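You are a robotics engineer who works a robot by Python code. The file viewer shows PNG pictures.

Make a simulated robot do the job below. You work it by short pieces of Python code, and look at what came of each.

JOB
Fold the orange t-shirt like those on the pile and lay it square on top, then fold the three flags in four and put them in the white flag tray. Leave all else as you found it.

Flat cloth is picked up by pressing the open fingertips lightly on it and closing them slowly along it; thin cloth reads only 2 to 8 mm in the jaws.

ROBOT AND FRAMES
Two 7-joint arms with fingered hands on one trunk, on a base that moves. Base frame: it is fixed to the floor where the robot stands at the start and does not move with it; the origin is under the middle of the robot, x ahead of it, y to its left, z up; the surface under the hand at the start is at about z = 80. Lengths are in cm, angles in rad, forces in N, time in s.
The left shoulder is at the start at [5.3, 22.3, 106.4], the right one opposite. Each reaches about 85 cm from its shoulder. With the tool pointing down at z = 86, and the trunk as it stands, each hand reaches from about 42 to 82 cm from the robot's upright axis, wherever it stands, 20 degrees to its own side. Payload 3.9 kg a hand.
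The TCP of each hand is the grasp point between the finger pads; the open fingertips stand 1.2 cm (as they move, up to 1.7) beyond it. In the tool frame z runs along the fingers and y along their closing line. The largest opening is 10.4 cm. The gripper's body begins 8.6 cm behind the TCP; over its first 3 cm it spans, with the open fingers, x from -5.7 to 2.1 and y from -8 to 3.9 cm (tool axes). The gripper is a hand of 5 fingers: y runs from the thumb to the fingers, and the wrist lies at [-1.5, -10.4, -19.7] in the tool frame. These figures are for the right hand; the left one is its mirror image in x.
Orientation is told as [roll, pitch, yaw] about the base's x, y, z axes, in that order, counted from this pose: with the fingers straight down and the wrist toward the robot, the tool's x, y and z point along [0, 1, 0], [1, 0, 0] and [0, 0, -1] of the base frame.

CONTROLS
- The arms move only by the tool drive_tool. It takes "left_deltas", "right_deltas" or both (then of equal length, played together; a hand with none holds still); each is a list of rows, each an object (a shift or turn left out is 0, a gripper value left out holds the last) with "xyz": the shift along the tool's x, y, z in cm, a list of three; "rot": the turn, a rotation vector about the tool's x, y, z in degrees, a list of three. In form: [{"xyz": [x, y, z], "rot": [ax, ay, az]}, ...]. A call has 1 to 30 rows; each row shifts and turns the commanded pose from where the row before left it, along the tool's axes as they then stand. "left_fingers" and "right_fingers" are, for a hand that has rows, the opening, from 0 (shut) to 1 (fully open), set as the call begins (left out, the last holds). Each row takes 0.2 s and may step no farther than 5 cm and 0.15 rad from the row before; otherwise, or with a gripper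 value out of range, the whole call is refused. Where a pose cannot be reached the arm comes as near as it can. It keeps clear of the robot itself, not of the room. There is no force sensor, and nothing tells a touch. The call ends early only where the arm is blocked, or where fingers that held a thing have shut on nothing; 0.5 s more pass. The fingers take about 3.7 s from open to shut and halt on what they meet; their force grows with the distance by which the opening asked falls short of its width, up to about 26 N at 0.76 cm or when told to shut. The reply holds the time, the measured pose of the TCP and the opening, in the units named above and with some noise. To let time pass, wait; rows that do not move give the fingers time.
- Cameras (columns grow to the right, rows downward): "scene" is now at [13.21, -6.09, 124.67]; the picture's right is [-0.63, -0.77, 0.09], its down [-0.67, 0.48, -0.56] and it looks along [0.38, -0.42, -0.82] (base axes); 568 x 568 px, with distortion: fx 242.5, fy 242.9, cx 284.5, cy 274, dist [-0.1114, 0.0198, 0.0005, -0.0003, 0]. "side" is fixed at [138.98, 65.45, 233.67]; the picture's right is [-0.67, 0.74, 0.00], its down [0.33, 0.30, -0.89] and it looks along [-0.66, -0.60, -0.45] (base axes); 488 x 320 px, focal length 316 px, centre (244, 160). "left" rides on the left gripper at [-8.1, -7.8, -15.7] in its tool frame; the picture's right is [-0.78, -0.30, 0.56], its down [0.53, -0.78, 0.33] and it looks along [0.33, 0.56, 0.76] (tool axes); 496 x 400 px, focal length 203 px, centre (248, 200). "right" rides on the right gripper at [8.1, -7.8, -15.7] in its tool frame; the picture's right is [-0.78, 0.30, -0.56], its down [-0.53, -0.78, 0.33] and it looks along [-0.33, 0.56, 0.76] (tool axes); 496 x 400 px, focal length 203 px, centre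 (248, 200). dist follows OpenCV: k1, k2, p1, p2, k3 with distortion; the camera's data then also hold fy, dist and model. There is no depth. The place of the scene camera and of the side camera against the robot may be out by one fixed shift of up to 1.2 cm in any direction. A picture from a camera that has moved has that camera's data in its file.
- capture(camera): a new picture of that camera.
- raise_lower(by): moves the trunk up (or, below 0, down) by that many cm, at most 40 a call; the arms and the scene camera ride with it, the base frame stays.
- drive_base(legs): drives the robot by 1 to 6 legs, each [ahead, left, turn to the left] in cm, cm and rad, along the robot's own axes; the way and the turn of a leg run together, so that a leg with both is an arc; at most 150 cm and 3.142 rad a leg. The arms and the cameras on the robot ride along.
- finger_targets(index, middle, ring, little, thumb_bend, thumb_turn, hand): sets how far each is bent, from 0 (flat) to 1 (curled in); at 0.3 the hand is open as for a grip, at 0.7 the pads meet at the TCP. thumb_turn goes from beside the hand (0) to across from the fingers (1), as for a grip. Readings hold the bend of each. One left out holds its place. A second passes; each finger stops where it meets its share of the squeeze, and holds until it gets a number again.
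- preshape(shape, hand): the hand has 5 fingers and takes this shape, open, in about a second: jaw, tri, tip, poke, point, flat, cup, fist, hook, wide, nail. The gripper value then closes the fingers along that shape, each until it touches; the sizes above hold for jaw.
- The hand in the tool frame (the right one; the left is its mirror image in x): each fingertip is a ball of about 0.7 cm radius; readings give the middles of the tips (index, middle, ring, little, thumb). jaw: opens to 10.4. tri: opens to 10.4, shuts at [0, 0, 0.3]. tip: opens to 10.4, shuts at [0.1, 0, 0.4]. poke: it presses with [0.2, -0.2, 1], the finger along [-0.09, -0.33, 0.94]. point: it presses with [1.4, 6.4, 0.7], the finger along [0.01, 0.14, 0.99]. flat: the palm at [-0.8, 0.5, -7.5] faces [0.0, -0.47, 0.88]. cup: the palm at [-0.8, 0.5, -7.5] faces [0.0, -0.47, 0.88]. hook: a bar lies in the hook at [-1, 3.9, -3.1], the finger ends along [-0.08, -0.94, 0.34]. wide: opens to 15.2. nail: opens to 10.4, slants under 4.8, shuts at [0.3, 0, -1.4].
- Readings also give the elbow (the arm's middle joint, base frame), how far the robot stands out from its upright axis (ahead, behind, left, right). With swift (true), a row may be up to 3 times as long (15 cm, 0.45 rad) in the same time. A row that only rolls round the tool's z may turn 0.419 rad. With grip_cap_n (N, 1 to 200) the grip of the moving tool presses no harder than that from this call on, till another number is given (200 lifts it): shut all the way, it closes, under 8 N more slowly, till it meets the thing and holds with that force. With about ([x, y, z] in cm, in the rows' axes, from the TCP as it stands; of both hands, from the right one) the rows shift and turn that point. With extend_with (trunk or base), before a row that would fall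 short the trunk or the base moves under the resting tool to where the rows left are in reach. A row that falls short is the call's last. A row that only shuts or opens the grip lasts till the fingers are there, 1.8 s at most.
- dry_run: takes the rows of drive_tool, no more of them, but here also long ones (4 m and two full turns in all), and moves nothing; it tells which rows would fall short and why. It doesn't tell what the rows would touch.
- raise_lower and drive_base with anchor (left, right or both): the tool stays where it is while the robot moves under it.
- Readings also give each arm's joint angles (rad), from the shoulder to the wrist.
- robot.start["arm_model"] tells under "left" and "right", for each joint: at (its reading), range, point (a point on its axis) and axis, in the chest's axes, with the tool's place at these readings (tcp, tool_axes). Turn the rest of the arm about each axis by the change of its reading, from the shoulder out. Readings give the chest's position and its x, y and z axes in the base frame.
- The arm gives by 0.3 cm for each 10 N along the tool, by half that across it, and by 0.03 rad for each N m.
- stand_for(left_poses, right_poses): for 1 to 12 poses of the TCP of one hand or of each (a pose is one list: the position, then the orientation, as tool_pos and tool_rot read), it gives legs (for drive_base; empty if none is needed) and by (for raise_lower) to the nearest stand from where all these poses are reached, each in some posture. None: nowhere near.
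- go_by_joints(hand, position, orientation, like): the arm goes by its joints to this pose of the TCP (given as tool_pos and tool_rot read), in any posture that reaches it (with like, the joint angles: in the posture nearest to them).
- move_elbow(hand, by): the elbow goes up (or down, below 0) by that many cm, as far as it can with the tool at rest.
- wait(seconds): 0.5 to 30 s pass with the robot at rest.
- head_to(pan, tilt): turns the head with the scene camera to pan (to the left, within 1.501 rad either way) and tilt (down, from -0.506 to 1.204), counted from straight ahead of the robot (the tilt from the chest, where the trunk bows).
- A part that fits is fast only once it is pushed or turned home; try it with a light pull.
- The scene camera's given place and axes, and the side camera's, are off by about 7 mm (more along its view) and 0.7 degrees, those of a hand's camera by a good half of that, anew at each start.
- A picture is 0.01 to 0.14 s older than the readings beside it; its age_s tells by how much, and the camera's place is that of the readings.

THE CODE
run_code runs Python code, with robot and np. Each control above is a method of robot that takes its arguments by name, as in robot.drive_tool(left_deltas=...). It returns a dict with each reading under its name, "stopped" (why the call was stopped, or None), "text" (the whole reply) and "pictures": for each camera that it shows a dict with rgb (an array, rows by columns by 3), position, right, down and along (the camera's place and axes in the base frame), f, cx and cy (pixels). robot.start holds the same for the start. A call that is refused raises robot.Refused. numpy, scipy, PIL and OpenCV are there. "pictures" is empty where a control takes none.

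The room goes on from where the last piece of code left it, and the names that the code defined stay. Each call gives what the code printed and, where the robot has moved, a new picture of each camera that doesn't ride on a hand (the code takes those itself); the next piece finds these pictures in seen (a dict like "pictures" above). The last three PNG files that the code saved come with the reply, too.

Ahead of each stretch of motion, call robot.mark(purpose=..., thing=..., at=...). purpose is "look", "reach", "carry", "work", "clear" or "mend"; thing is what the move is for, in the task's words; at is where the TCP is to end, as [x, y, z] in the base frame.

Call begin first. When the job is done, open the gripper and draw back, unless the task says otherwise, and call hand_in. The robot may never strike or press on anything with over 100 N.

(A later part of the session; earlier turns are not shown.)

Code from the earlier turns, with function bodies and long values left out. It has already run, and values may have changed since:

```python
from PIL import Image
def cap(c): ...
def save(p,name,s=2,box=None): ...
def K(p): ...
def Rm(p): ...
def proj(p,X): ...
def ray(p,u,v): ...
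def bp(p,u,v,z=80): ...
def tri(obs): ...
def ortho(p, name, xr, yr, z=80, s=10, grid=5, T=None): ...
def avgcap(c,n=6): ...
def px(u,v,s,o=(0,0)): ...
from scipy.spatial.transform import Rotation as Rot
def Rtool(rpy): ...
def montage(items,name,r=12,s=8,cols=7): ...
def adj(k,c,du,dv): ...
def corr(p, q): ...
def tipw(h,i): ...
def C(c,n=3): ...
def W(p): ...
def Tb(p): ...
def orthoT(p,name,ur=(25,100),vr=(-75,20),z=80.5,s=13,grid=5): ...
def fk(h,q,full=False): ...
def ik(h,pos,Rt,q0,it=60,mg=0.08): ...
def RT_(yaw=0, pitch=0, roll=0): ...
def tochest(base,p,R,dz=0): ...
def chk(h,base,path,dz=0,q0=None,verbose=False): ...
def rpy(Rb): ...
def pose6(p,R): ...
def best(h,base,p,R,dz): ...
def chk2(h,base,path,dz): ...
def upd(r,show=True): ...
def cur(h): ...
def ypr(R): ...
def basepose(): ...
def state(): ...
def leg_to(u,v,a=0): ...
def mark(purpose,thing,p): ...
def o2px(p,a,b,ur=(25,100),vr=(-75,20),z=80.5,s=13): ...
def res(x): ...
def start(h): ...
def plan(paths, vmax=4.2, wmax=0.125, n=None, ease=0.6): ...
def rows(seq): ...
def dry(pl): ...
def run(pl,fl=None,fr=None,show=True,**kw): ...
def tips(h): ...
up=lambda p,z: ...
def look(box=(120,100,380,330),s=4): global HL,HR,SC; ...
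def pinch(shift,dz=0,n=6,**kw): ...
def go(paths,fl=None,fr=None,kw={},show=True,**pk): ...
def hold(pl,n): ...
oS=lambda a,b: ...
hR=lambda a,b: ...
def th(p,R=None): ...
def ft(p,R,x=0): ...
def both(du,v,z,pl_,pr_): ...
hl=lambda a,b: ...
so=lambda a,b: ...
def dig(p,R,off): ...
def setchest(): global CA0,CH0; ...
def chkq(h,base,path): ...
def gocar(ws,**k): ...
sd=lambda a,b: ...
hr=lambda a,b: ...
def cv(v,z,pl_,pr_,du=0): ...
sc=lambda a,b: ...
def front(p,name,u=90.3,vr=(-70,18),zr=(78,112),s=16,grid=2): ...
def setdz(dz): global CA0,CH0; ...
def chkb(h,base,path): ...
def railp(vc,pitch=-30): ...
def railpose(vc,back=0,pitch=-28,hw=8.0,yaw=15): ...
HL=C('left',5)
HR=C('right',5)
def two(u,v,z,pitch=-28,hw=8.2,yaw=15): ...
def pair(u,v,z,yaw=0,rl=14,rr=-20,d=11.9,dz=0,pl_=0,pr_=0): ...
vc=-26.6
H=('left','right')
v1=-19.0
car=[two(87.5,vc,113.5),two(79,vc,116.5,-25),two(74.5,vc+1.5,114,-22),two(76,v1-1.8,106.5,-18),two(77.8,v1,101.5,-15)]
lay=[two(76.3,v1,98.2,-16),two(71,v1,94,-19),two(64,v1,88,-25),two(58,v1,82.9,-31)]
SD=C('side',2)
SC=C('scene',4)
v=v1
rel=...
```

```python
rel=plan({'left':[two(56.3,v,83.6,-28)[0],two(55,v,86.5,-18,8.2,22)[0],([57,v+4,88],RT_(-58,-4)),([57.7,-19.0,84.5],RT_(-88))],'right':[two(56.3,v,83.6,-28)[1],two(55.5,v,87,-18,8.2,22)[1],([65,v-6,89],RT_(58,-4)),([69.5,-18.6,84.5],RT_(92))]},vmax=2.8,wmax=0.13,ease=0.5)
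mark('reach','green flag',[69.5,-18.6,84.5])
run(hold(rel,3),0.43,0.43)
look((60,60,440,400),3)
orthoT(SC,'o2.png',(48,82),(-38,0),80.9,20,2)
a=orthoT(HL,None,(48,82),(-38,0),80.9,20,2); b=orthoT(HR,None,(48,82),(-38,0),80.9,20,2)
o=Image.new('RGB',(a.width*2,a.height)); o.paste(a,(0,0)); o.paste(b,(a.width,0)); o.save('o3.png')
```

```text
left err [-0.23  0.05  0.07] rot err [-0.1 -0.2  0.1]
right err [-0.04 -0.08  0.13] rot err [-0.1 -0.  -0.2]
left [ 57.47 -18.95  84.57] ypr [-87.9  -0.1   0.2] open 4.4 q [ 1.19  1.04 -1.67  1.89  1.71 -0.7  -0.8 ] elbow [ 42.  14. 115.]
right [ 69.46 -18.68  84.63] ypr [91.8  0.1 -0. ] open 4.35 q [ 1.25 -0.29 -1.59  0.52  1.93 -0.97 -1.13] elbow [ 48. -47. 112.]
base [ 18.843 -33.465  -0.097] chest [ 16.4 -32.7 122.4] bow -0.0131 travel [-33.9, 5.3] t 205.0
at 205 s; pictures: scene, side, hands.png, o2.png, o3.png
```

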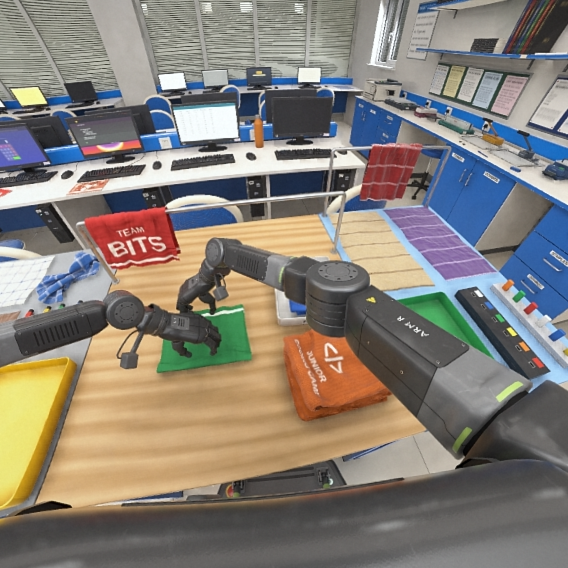

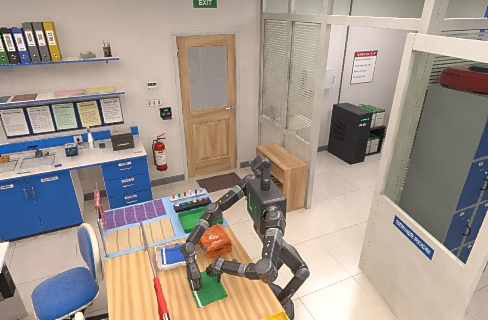

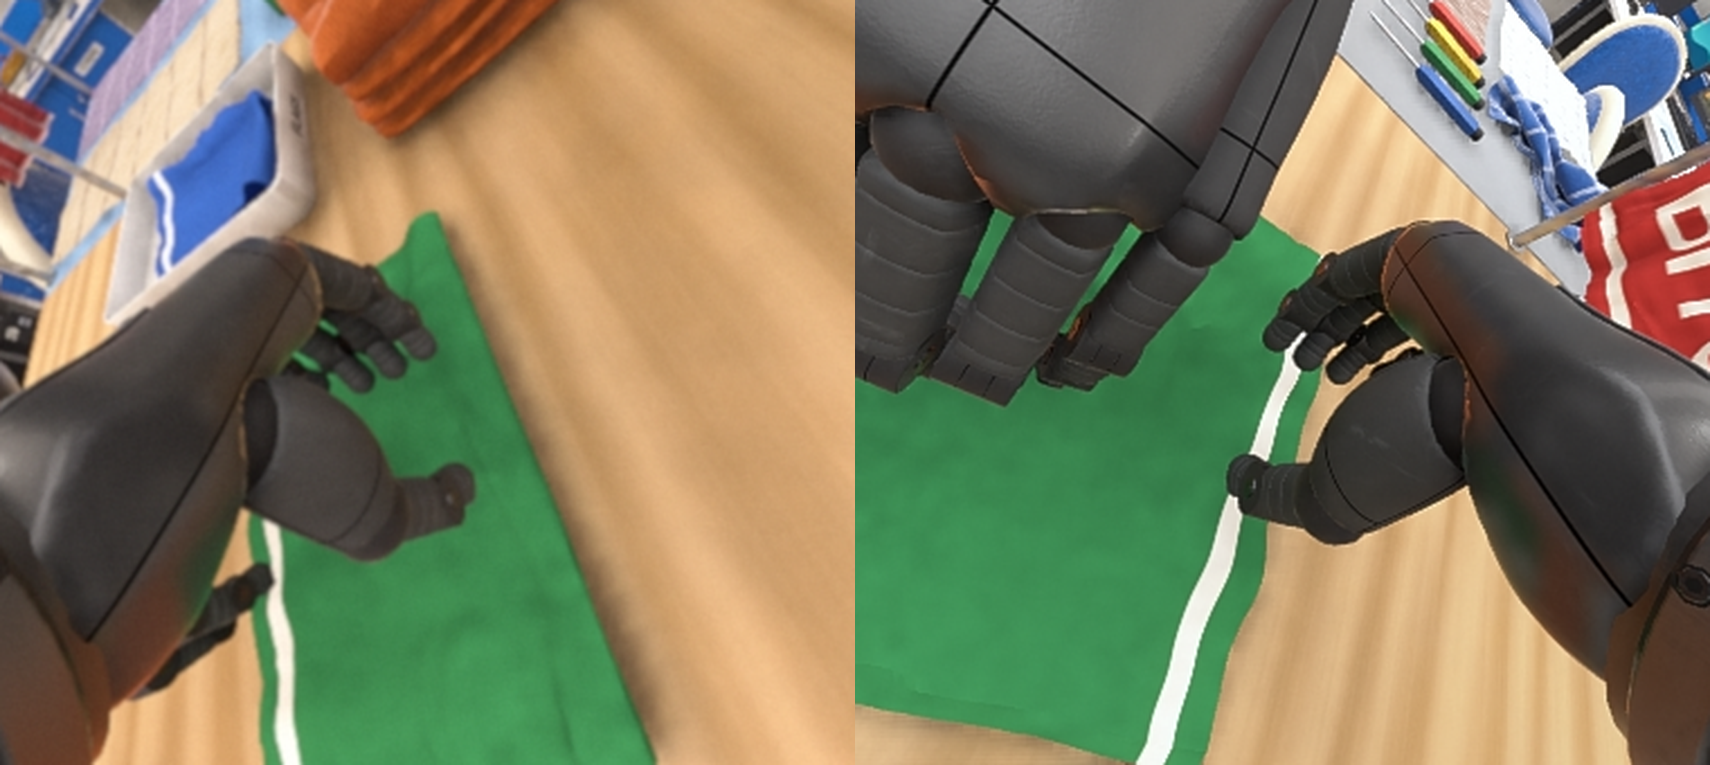

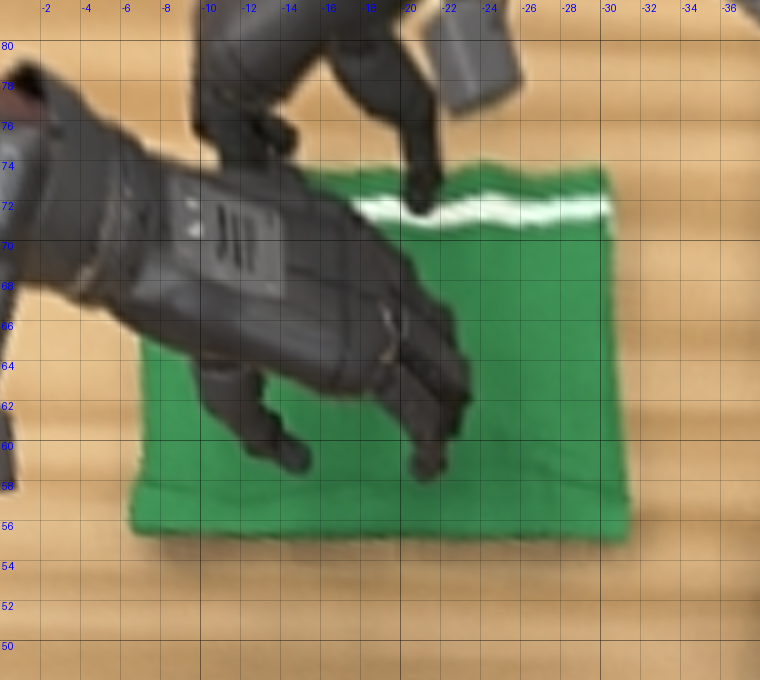

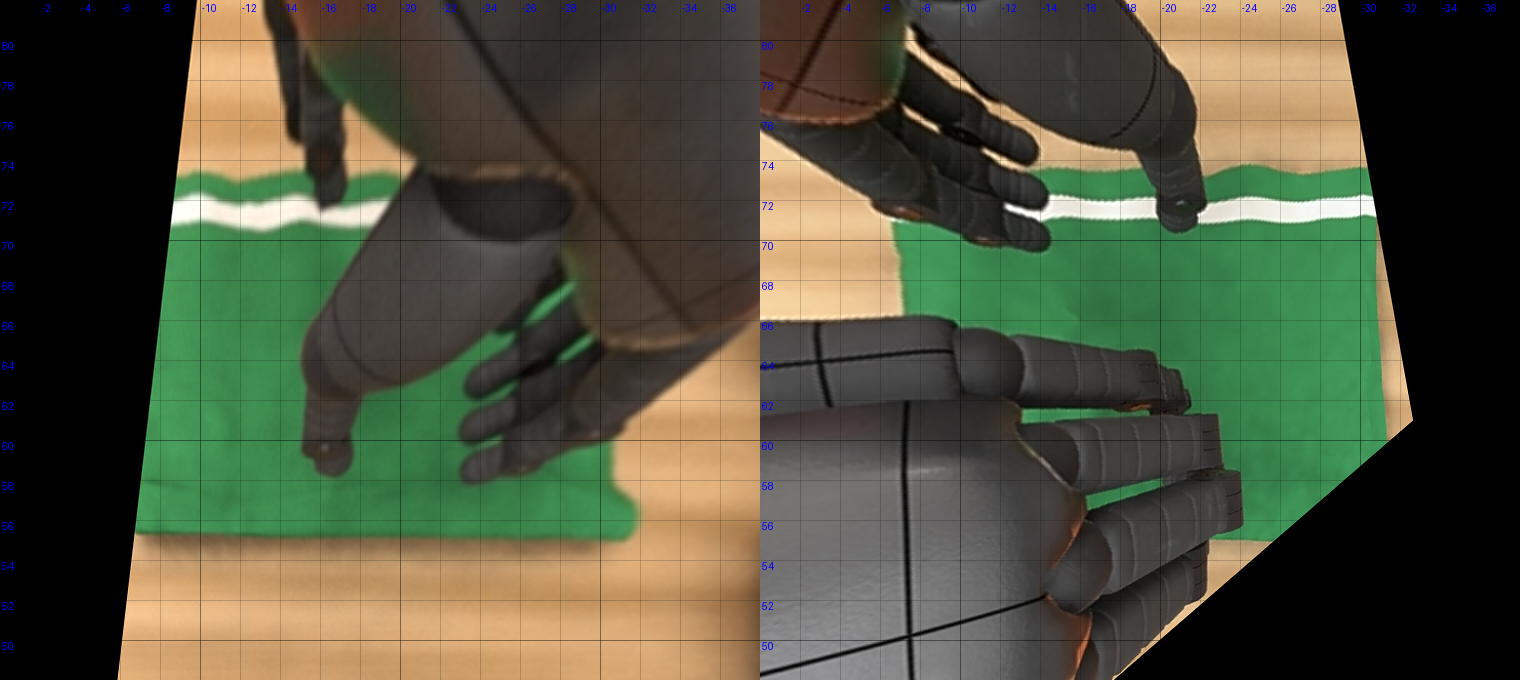

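```python
mark('reach','green flag',[69.4,-18.55,80.95])
go({'left':[([57.7,-19.0,81.0],RT_(-88))],'right':[([69.45,-18.5,80.95],RT_(92))]},vmax=1.2)
mark('work','green flag',[69.4,-18.55,80.95])
pinch({'left':0,'right':0},n=8,grip_cap_n=8)
look()
```

```text
Traceback (most recent call last):
  File "code90", line 2, in <module>
    go({'left':[([57.7,-19.0,81.0],RT_(-88))],'right':[([69.45,-18.5,80.95],RT_(92))]},vmax=1.2)
    ~~^^^^^^^^^^^^^^^^^^^^^^^^^^^^^^^^^^^^^^^^^^^^^^^^^^^^^^^^^^^^^^^^^^^^^^^^^^^^^^^^^^^^^^^^^^
  File "code28", line 7, in go
    raise RuntimeError('not run: '+t.split('\nleft fingertips')[0].split('\nright fingertips')[0])
RuntimeError: not run: right hand would fall short: row 4 (row 4: the arm would meet the robot's body; short by 0.6 cm and 0.0 rad; the last pose is in reach with the trunk moved by -10.0 cm; with extend_with the robot looks for a place from which the rows are in reach)
at 205 s; pictures: scene, side
```

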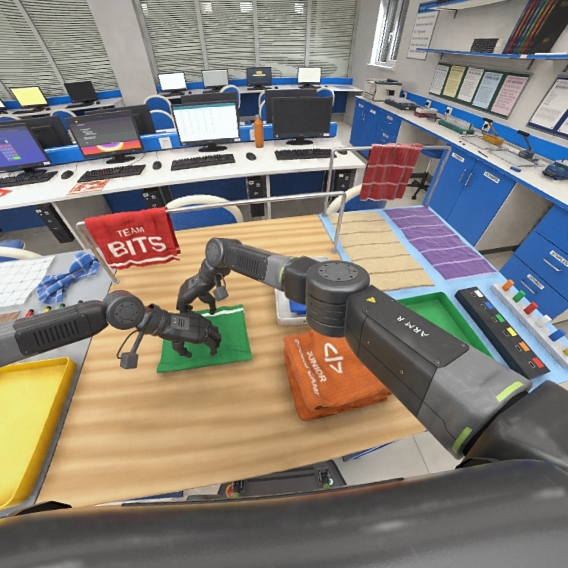

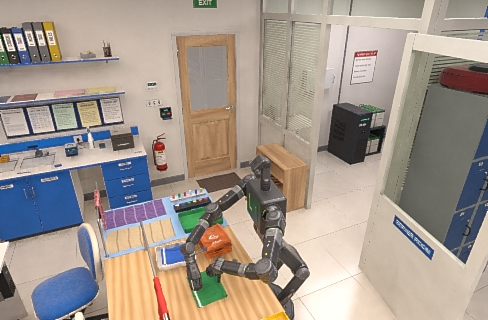

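```python
for rr,rl in [(-3,2),(-5,3),(-7,4)]:
    pl=plan({'left':[([57.7,-19.0,81.0],RT_(-88,0,rl))],'right':[([69.45,-18.5,80.8],RT_(92,0,rr))]},vmax=1.2)
    print(rr); dry(pl)
```

```text
-3
4 rows: every row is in reach
left fingertips at the last pose, as now bent (base frame): [[43.1, -43.2, 80.7], [44.7, -43.9, 80.7], [46.1, -44.5, 81.2], [47.4, -45.3, 82.5], [45.9, -37.9, 80.8]]
right fingertips at the last pose, as now bent (base frame): [[56.4, -42.3, 80.6], [57.9, -42.9, 80.6], [59.5, -43.5, 81.1], [60.9, -43.9, 82.4], [54.7, -48.1, 80.7]]
-5
4 rows: every row is in reach
left fingertips at the last pose, as now bent (base frame): [[43.1, -43.2, 80.7], [44.7, -43.9, 80.8], [46.1, -44.5, 81.2], [47.4, -45.3, 82.5], [45.9, -37.9, 80.8]]
right fingertips at the last pose, as now bent (base frame): [[56.4, -42.3, 80.5], [57.9, -42.9, 80.7], [59.5, -43.5, 81.2], [60.8, -43.9, 82.6], [54.7, -48.1, 80.7]]
-7
4 rows: every row is in reach
left fingertips at the last pose, as now bent (base frame): [[43.2, -43.2, 80.7], [44.7, -43.9, 80.8], [46.1, -44.5, 81.3], [47.4, -45.2, 82.6], [45.9, -37.9, 80.8]]
right fingertips at the last pose, as now bent (base frame): [[56.4, -42.3, 80.5], [58.0, -42.9, 80.7], [59.5, -43.4, 81.3], [60.8, -43.9, 82.7], [54.7, -48.1, 80.7]]
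at 205 s; pictures: scene, side
```

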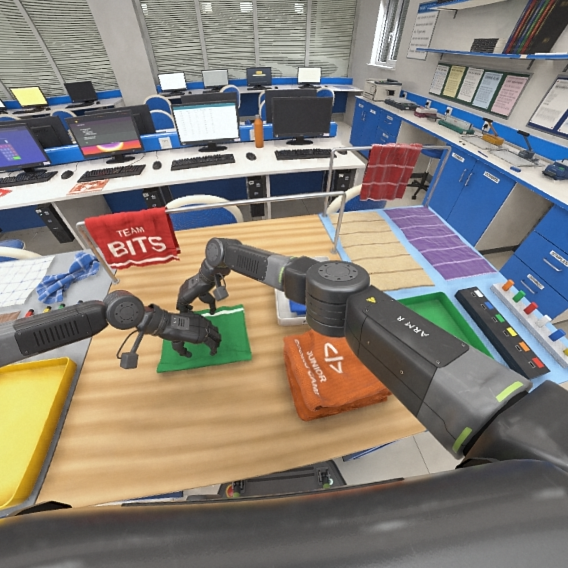

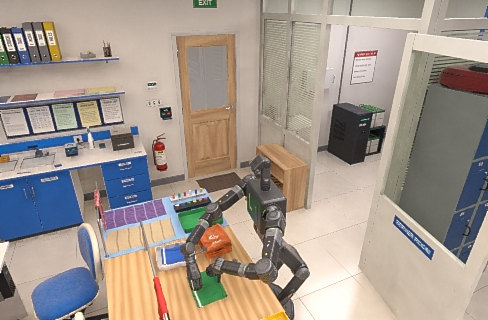

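```python
mark('reach','green flag',[69.4,-18.55,80.95])
go({'left':[([57.7,-19.0,81.0],RT_(-88,0,1))],'right':[([69.45,-18.5,80.95],RT_(92,0,-4))]},vmax=1.2)
mark('work','green flag',[69.4,-18.55,80.95])
pinch({'left':0,'right':0},n=8,grip_cap_n=8)
look()
```

```text
left err [-0.22  0.01  0.31] rot err [-0.2  0.  -0.1]
right err [-0.09 -0.05  0.36] rot err [ 0.  -0.3 -0. ]
left [ 57.48 -18.99  81.31] ypr [-88.1  -0.2   1. ] open 4.4 q [ 1.14  1.01 -1.71  1.83  1.7  -0.63 -0.86] elbow [ 42.  14. 114.]
right [ 69.36 -18.55  81.31] ypr [92.   0.  -4.3] open 4.4 q [ 1.18 -0.28 -1.61  0.53  1.88 -0.86 -1.17] elbow [ 47. -47. 110.]
base [ 18.843 -33.465  -0.097] chest [ 16.3 -32.7 122.5] bow -0.0115 travel [-33.9, 5.3] t 206.2
left err [-0.16 -0.05  0.39] rot err [-0.1 -0.2 -0.1]
right err [-0.09  0.02  0.46] rot err [ 0.  -0.4 -0. ]
left [ 57.54 -19.05  81.39] ypr [-88.1  -0.1   1.2] open 0.0 q [ 1.15  1.01 -1.71  1.83  1.69 -0.63 -0.85] elbow [ 42.  14. 114.]
right [ 69.36 -18.48  81.41] ypr [92.   0.  -4.4] open 0.0 q [ 1.18 -0.28 -1.61  0.53  1.88 -0.86 -1.16] elbow [ 47. -47. 110.]
base [ 18.843 -33.465  -0.097] chest [ 16.3 -32.7 122.5] bow -0.0116 travel [-33.9, 5.3] t 209.8
at 210 s; pictures: scene, side, hands.png
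```

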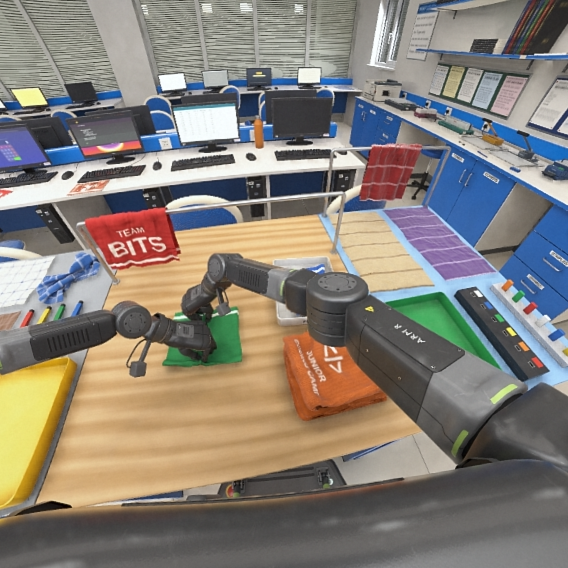

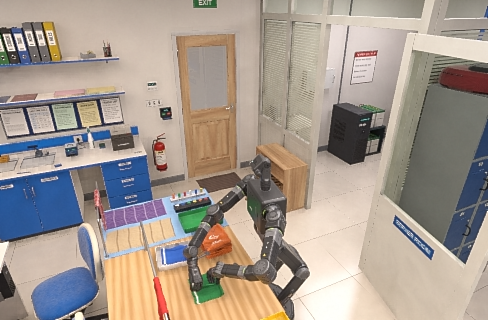

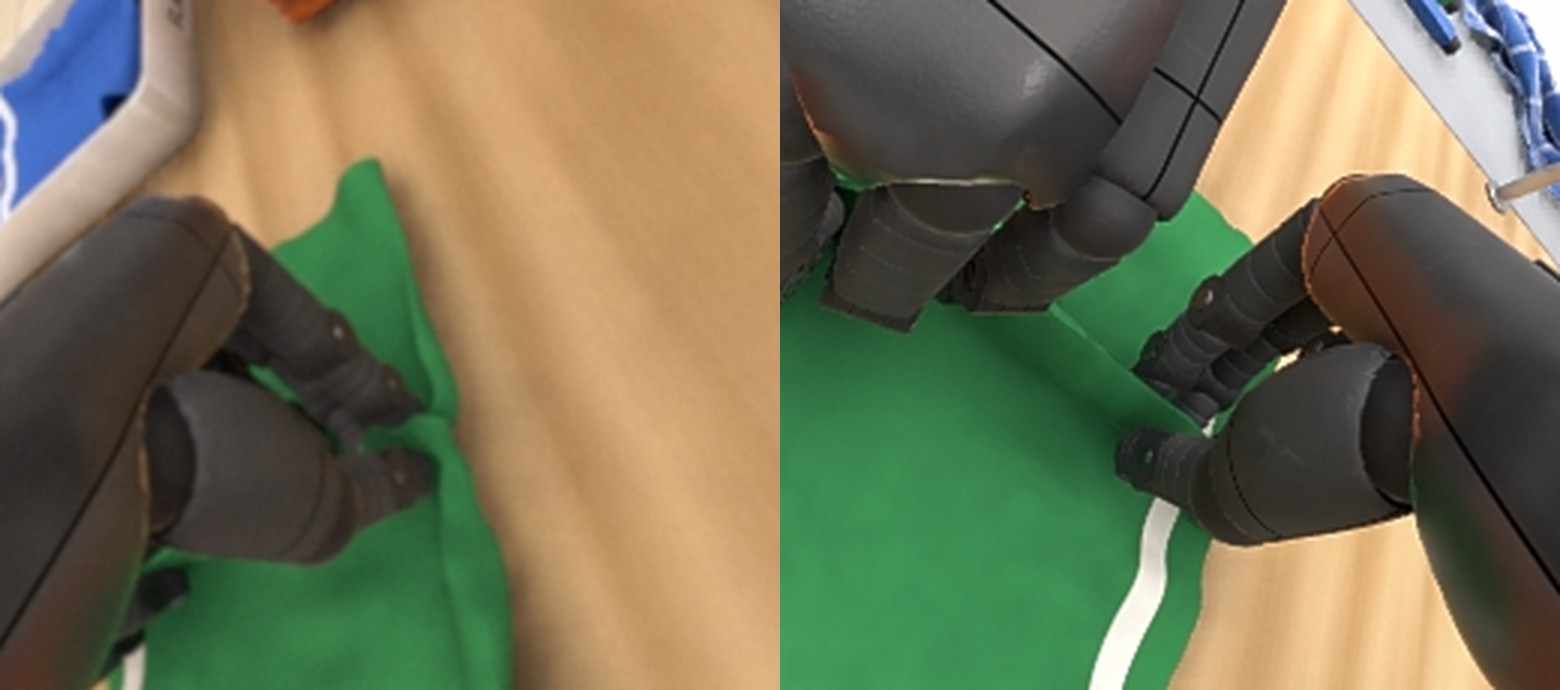

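```python
mark('work','green flag',[71.8,-21.7,94.5])
go({'left':[([57.9,-19.0,87],RT_(-88,0,2)),([60.2,-22,94.5],RT_(-89,0,6))],'right':[([69.7,-18.5,87],RT_(92,0,-4)),([72.0,-21.8,94.5],RT_(91,0,-8))]},vmax=1.8,ease=0.8,kw=dict(grip_cap_n=8))
look((60,60,440,400),3); save(SC,'scene.png',4,(120,220,400,420))
SD=C('side',2); save(SD,'side.png',8,(130,220,250,310))
```

```text
left err [-0.21  0.11  0.05] rot err [ 0.2 -0.1  0.2]
right err [-0.08  0.03  0.14] rot err [-0.3 -0.1 -0.1]
left [ 59.99 -21.89  94.55] ypr [-88.8   0.2   6.1] open 0.0 q [ 1.41  1.03 -1.62  2.01  1.66 -0.82 -0.61] elbow [ 43.  14. 119.]
right [ 71.92 -21.77  94.64] ypr [90.9  0.3 -8.1] open 0.0 q [ 1.44 -0.06 -1.61  0.94  1.85 -0.91 -0.87] elbow [ 50. -55. 118.]
base [ 18.843 -33.465  -0.097] chest [ 16.5 -32.7 122.4] bow -0.0132 travel [-33.9, 5.3] t 212.9
at 214 s; pictures: scene, side, hands.png, scene.png, side.png
```

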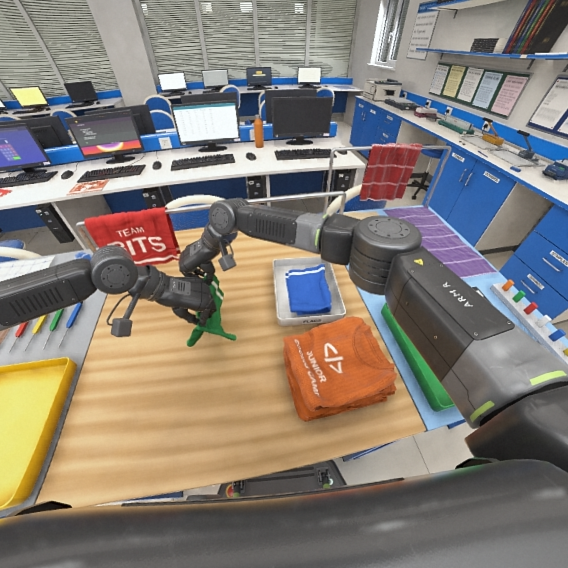

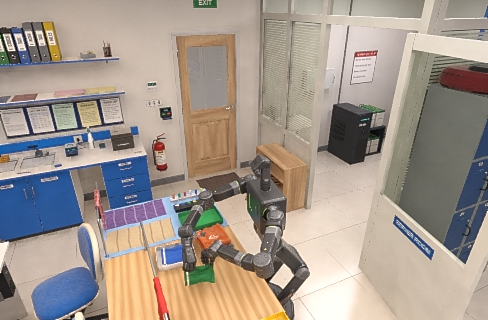

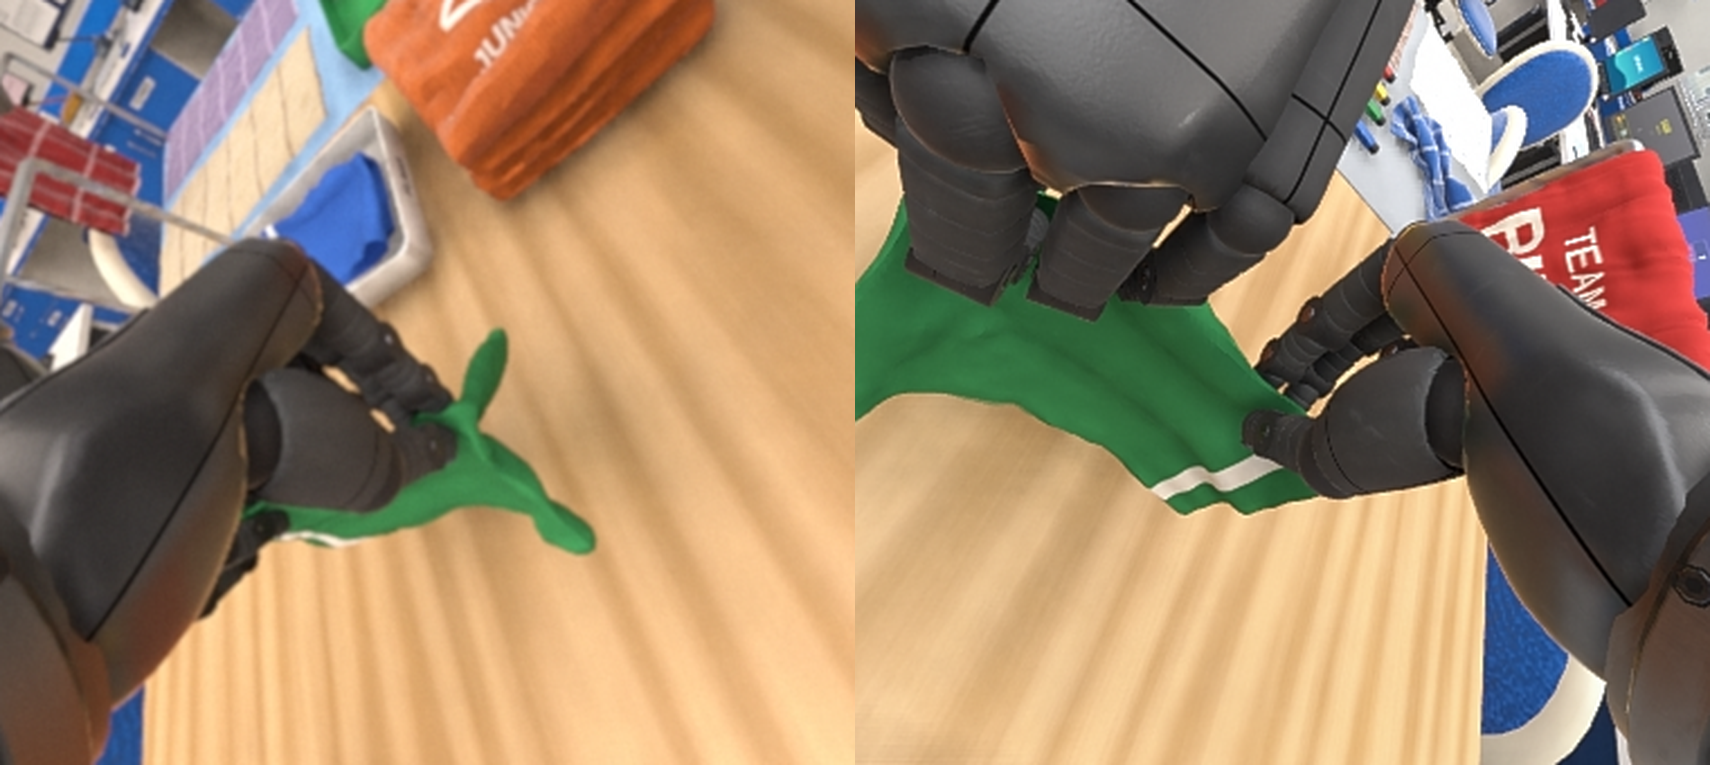

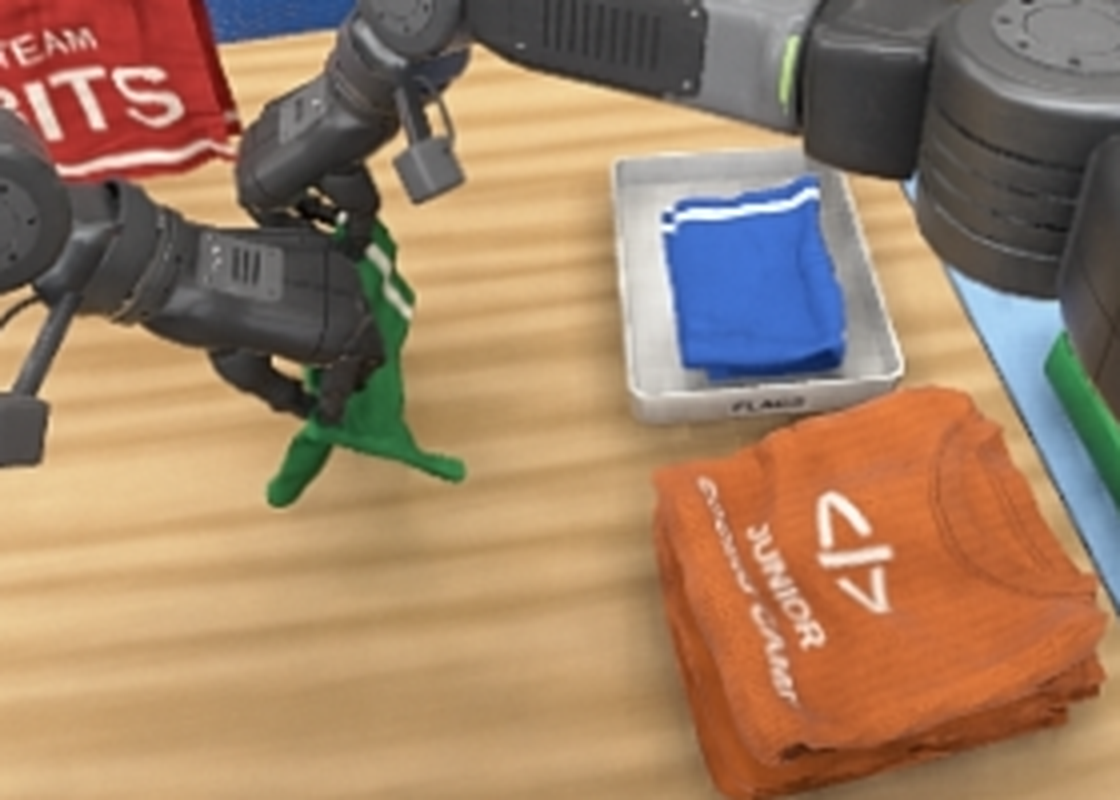

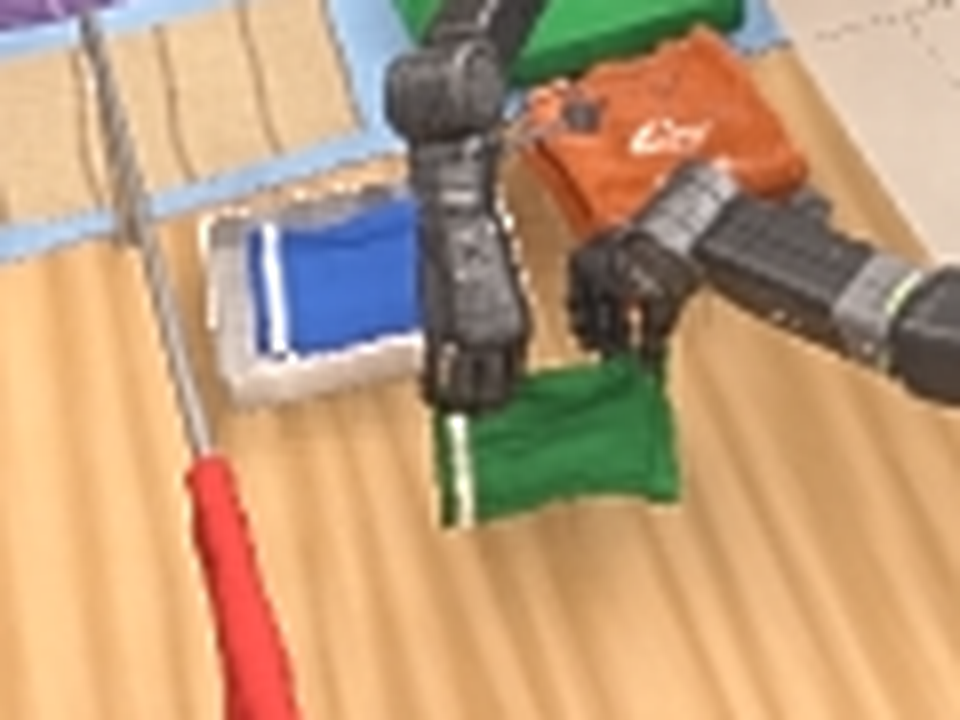

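```python
ws=[pair(66.3,-26.5,93.6,-2,10,-14,d=11.8),pair(69,-33,92.6,-4,13,-19,d=11.8),pair(69.2,-40.5,92.7,-5,d=11.8),pair(68.8,-45.5,91.4,-5,d=11.8),pair(68.5,-49.5,88.5,-5,d=11.8),pair(68.2,-52.7,85.9,-5,d=11.8),pair(67.9,-55.3,84.2,-5,d=11.8)]
mark('carry','green flag',ws[-1][1][0])
gocar(ws,vmax=2.2,ease=0.7,kw=dict(grip_cap_n=8))
look((60,60,440,400),3); save(SC,'scene.png',5,(220,200,420,380))
SD=C('side',2); save(SD,'side.png',8,(120,210,240,300))
```

```text
left err [-0.09  0.04  0.16] rot err [ 0.1 -0.2  0.3]
right err [-0.06 -0.02  0.18] rot err [0.  0.  0.1]
left [ 67.81 -55.26  84.36] ypr [-94.7   0.1  14.2] open 0.0 q [ 1.23 -0.04 -1.62  1.01  1.42 -0.68 -0.62] elbow [ 53. -18. 111.]
right [ 79.6  -56.35  84.38] ypr [ 85.1   0.  -20. ] open 0.0 q [ 1.2   0.48 -1.42  0.83  2.   -0.89 -1.66] elbow [ 44. -72. 112.]
base [ 18.843 -33.465  -0.097] chest [ 16.5 -33.1 122.4] bow -0.0139 travel [-33.9, 5.3] t 219.6
at 220 s; pictures: scene, side, hands.png, scene.png, side.png
```

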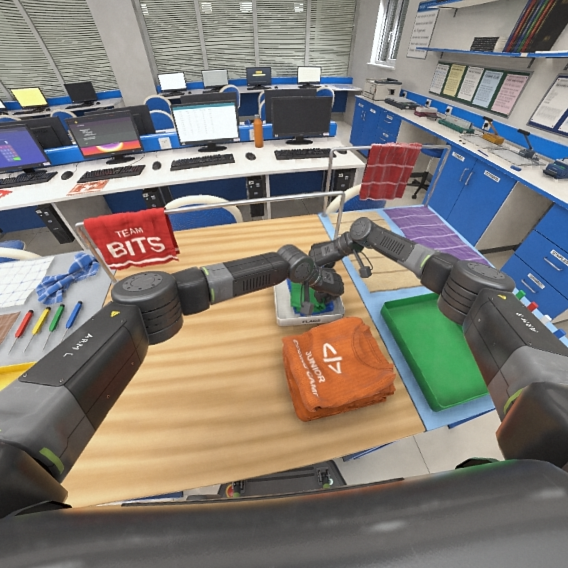

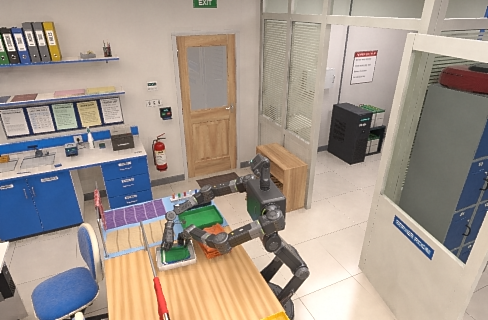

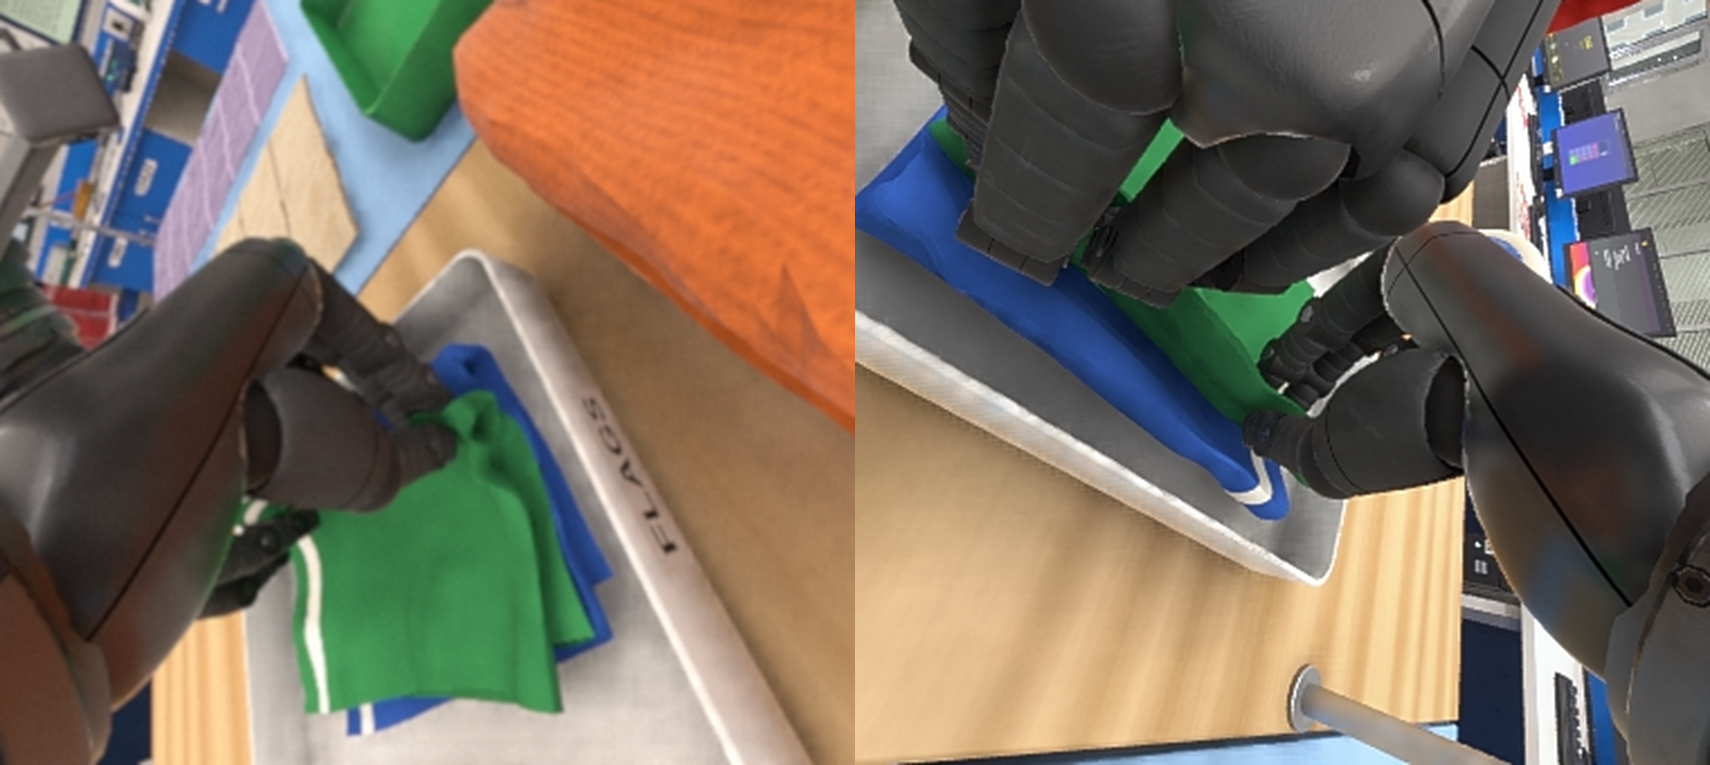

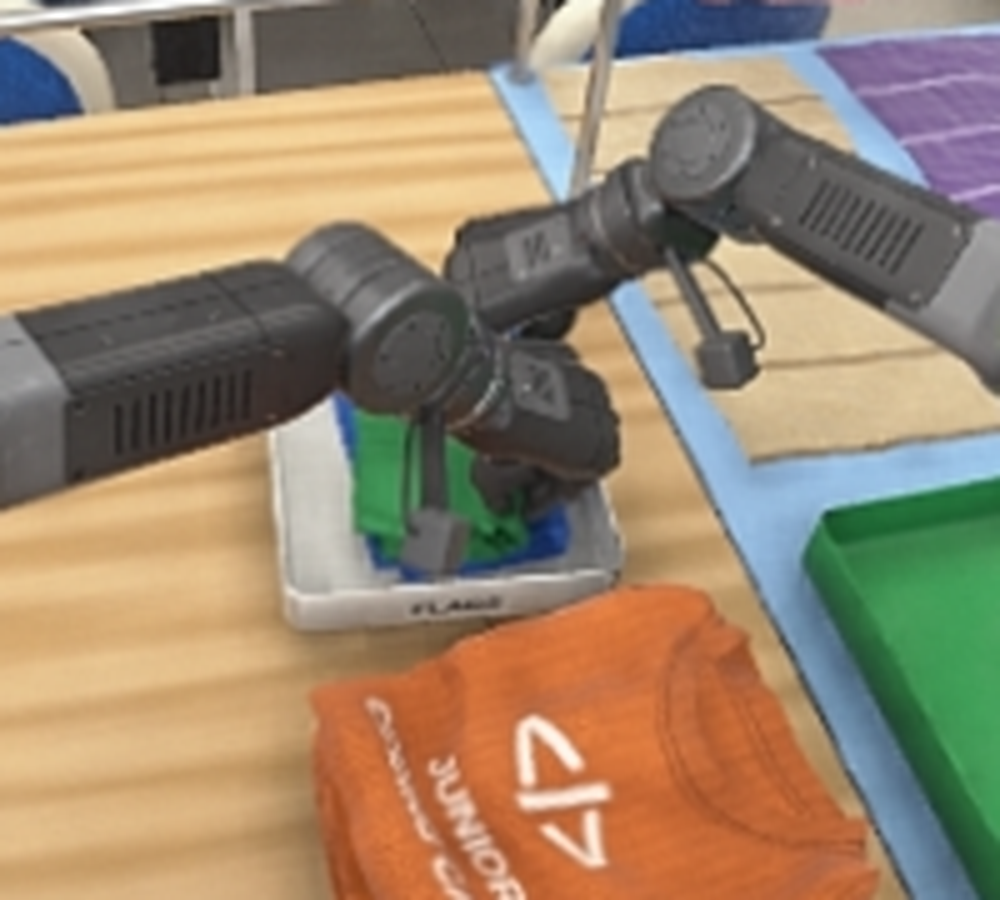

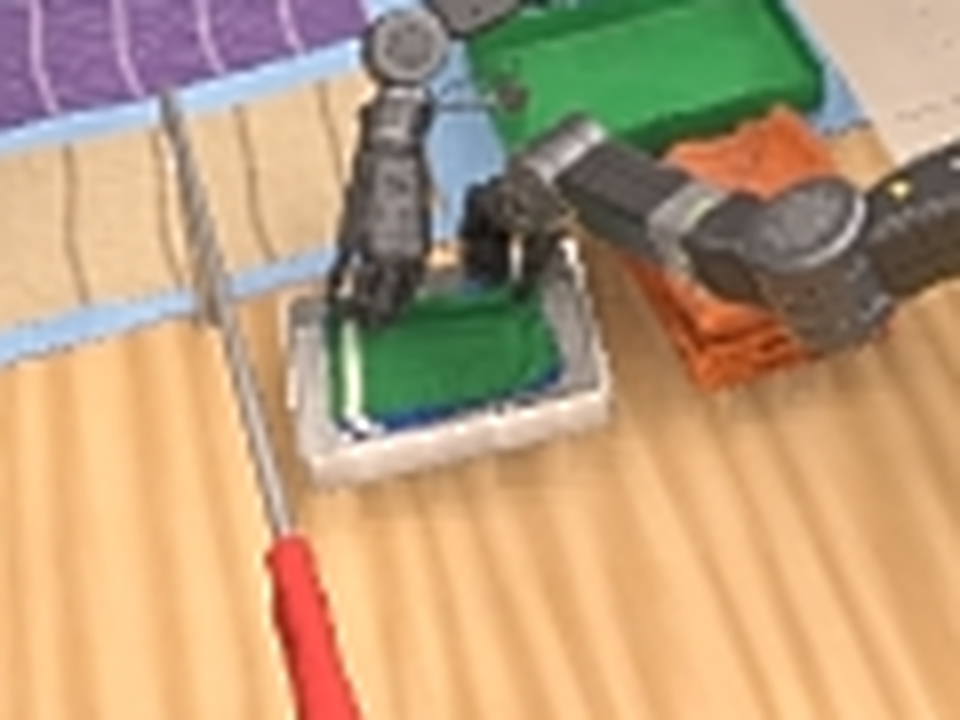

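```python
setchest()
def elb(h,base,p,R):
    e,q=best(h,base,p,R,0); return '%.1f/%.2f'%(e,q[3])
print('ref green',[elb(h,(18.85,-33.47,-0.097),*railpose(-26.6,-0.45)[h]) for h in H])
for base in [(18.85,-33.5,0.3),(18.85,-33.5,0.45),(18.85,-25,0.2),(18.85,-22,0.15),(18.85,-20,0.1),(18.85,-18,0.05),(18.85,-18,0.1),(18.85,-16,0),(18.85,-16,-0.1)]:
    print(base,'rail',[elb(h,base,*railpose(-1,-0.45)[h]) for h in H],'pre',[elb(h,base,*railpose(-1,5.5)[h]) for h in H])
```

```text
ref green ['0.0/1.29', '0.0/0.84']
(18.85, -33.5, 0.3) rail ['3.9/0.38', '0.0/0.44'] pre ['0.9/0.08', '0.0/0.80']
(18.85, -33.5, 0.45) rail ['7.7/0.41', '0.0/0.84'] pre ['5.4/0.08', '0.0/1.06']
(18.85, -25, 0.2) rail ['0.0/0.60', '0.0/0.80'] pre ['0.0/0.87', '0.0/1.04']
(18.85, -22, 0.15) rail ['0.0/0.80', '0.0/0.84'] pre ['0.0/1.02', '0.0/1.08']
(18.85, -20, 0.1) rail ['0.0/0.93', '0.0/0.83'] pre ['0.0/1.13', '0.0/1.07']
(18.85, -18, 0.05) rail ['0.0/1.04', '0.0/0.82'] pre ['0.0/1.23', '0.0/1.06']
(18.85, -18, 0.1) rail ['0.0/0.96', '0.0/0.91'] pre ['0.0/1.16', '0.0/1.13']
(18.85, -16, 0) rail ['0.0/1.14', '0.0/0.79'] pre ['0.0/1.31', '0.0/1.04']
(18.85, -16, -0.1) rail ['0.0/1.27', '0.0/0.56'] pre ['0.0/1.43', '0.0/0.88']
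at 220 s; pictures: none, as the robot has not moved
```

```python
A_=basepose().copy(); B_=np.array([18.85,-20,0.1])
def ride(pose,frm,to):
    Rz=Rot.from_euler('z',to[2]-frm[2]).as_matrix(); p,R=pose
    return (Rz@(np.array(p,float)-[frm[0],frm[1],0])+[to[0],to[1],0],Rz@R)
vc=-1.0
a=railpose(vc,12); pre={h:ride((a[h][0]+[-3,0,-1],a[h][1]),B_,A_) for h in H}
print({h:pre[h][0].round(1) for h in H})
w=pair(67.6,-55.0,90.5,-3,13,-18,d=11.7)
mark('clear','green flag',w[1][0])
pl=plan({'left':[w[0]],'right':[w[1]]},vmax=1.6,ease=0.7)
run(hold(pl,4),0.24,0.24)
look((60,60,440,400),3); save(SC,'scene.png',5,(220,200,420,380))
toR={'left':[([70.5,-43.5,101],RT_(-70,-8,7)),([79,-28,111],RT_(-42,-22,2)),pre['left']],
     'right':[([78,-53.5,101],RT_(62,-8,-12)),([80.5,-44.5,111],RT_(24,-22,-4)),pre['right']]}
dry(plan(toR))
```

```text
{'left': array([ 88.3, -18.3, 114.7]), 'right': array([ 84.6, -36.9, 114.7])}
left err [-0.12  0.07  0.12] rot err [ 0.3 -0.5 -0. ]
right err [-0.12 -0.07  0.14] rot err [ 0.3 -0.4 -0.1]
left [ 67.48 -54.93  90.62] ypr [-93.    0.3  13.5] open 2.4 q [ 1.33  0.   -1.59  1.16  1.39 -0.78 -0.46] elbow [ 54. -16. 114.]
right [ 79.16 -55.68  90.64] ypr [ 86.9  -0.3 -18.4] open 2.59 q [ 1.31  0.53 -1.45  0.94  2.   -0.97 -1.55] elbow [ 45. -73. 115.]
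base [ 18.843 -33.465  -0.097] chest [ 16.5 -33.1 122.5] bow -0.0135 travel [-33.9, 5.3] t 222.5
15 rows: every row is in reach
left fingertips at the last pose, as now bent (base frame): [[73.7, -54.3, 115.5], [75.0, -53.3, 115.5], [76.2, -52.1, 115.8], [77.0, -50.8, 117.0], [71.8, -51.1, 113.6]]
right fingertips at the last pose, as now bent (base frame): [[63.9, -68.1, 115.4], [63.4, -69.7, 115.5], [62.7, -71.3, 115.8], [61.8, -72.5, 117.0], [60.4, -67.4, 113.6]]
at 223 s; pictures: scene, side, hands.png, scene.png
```

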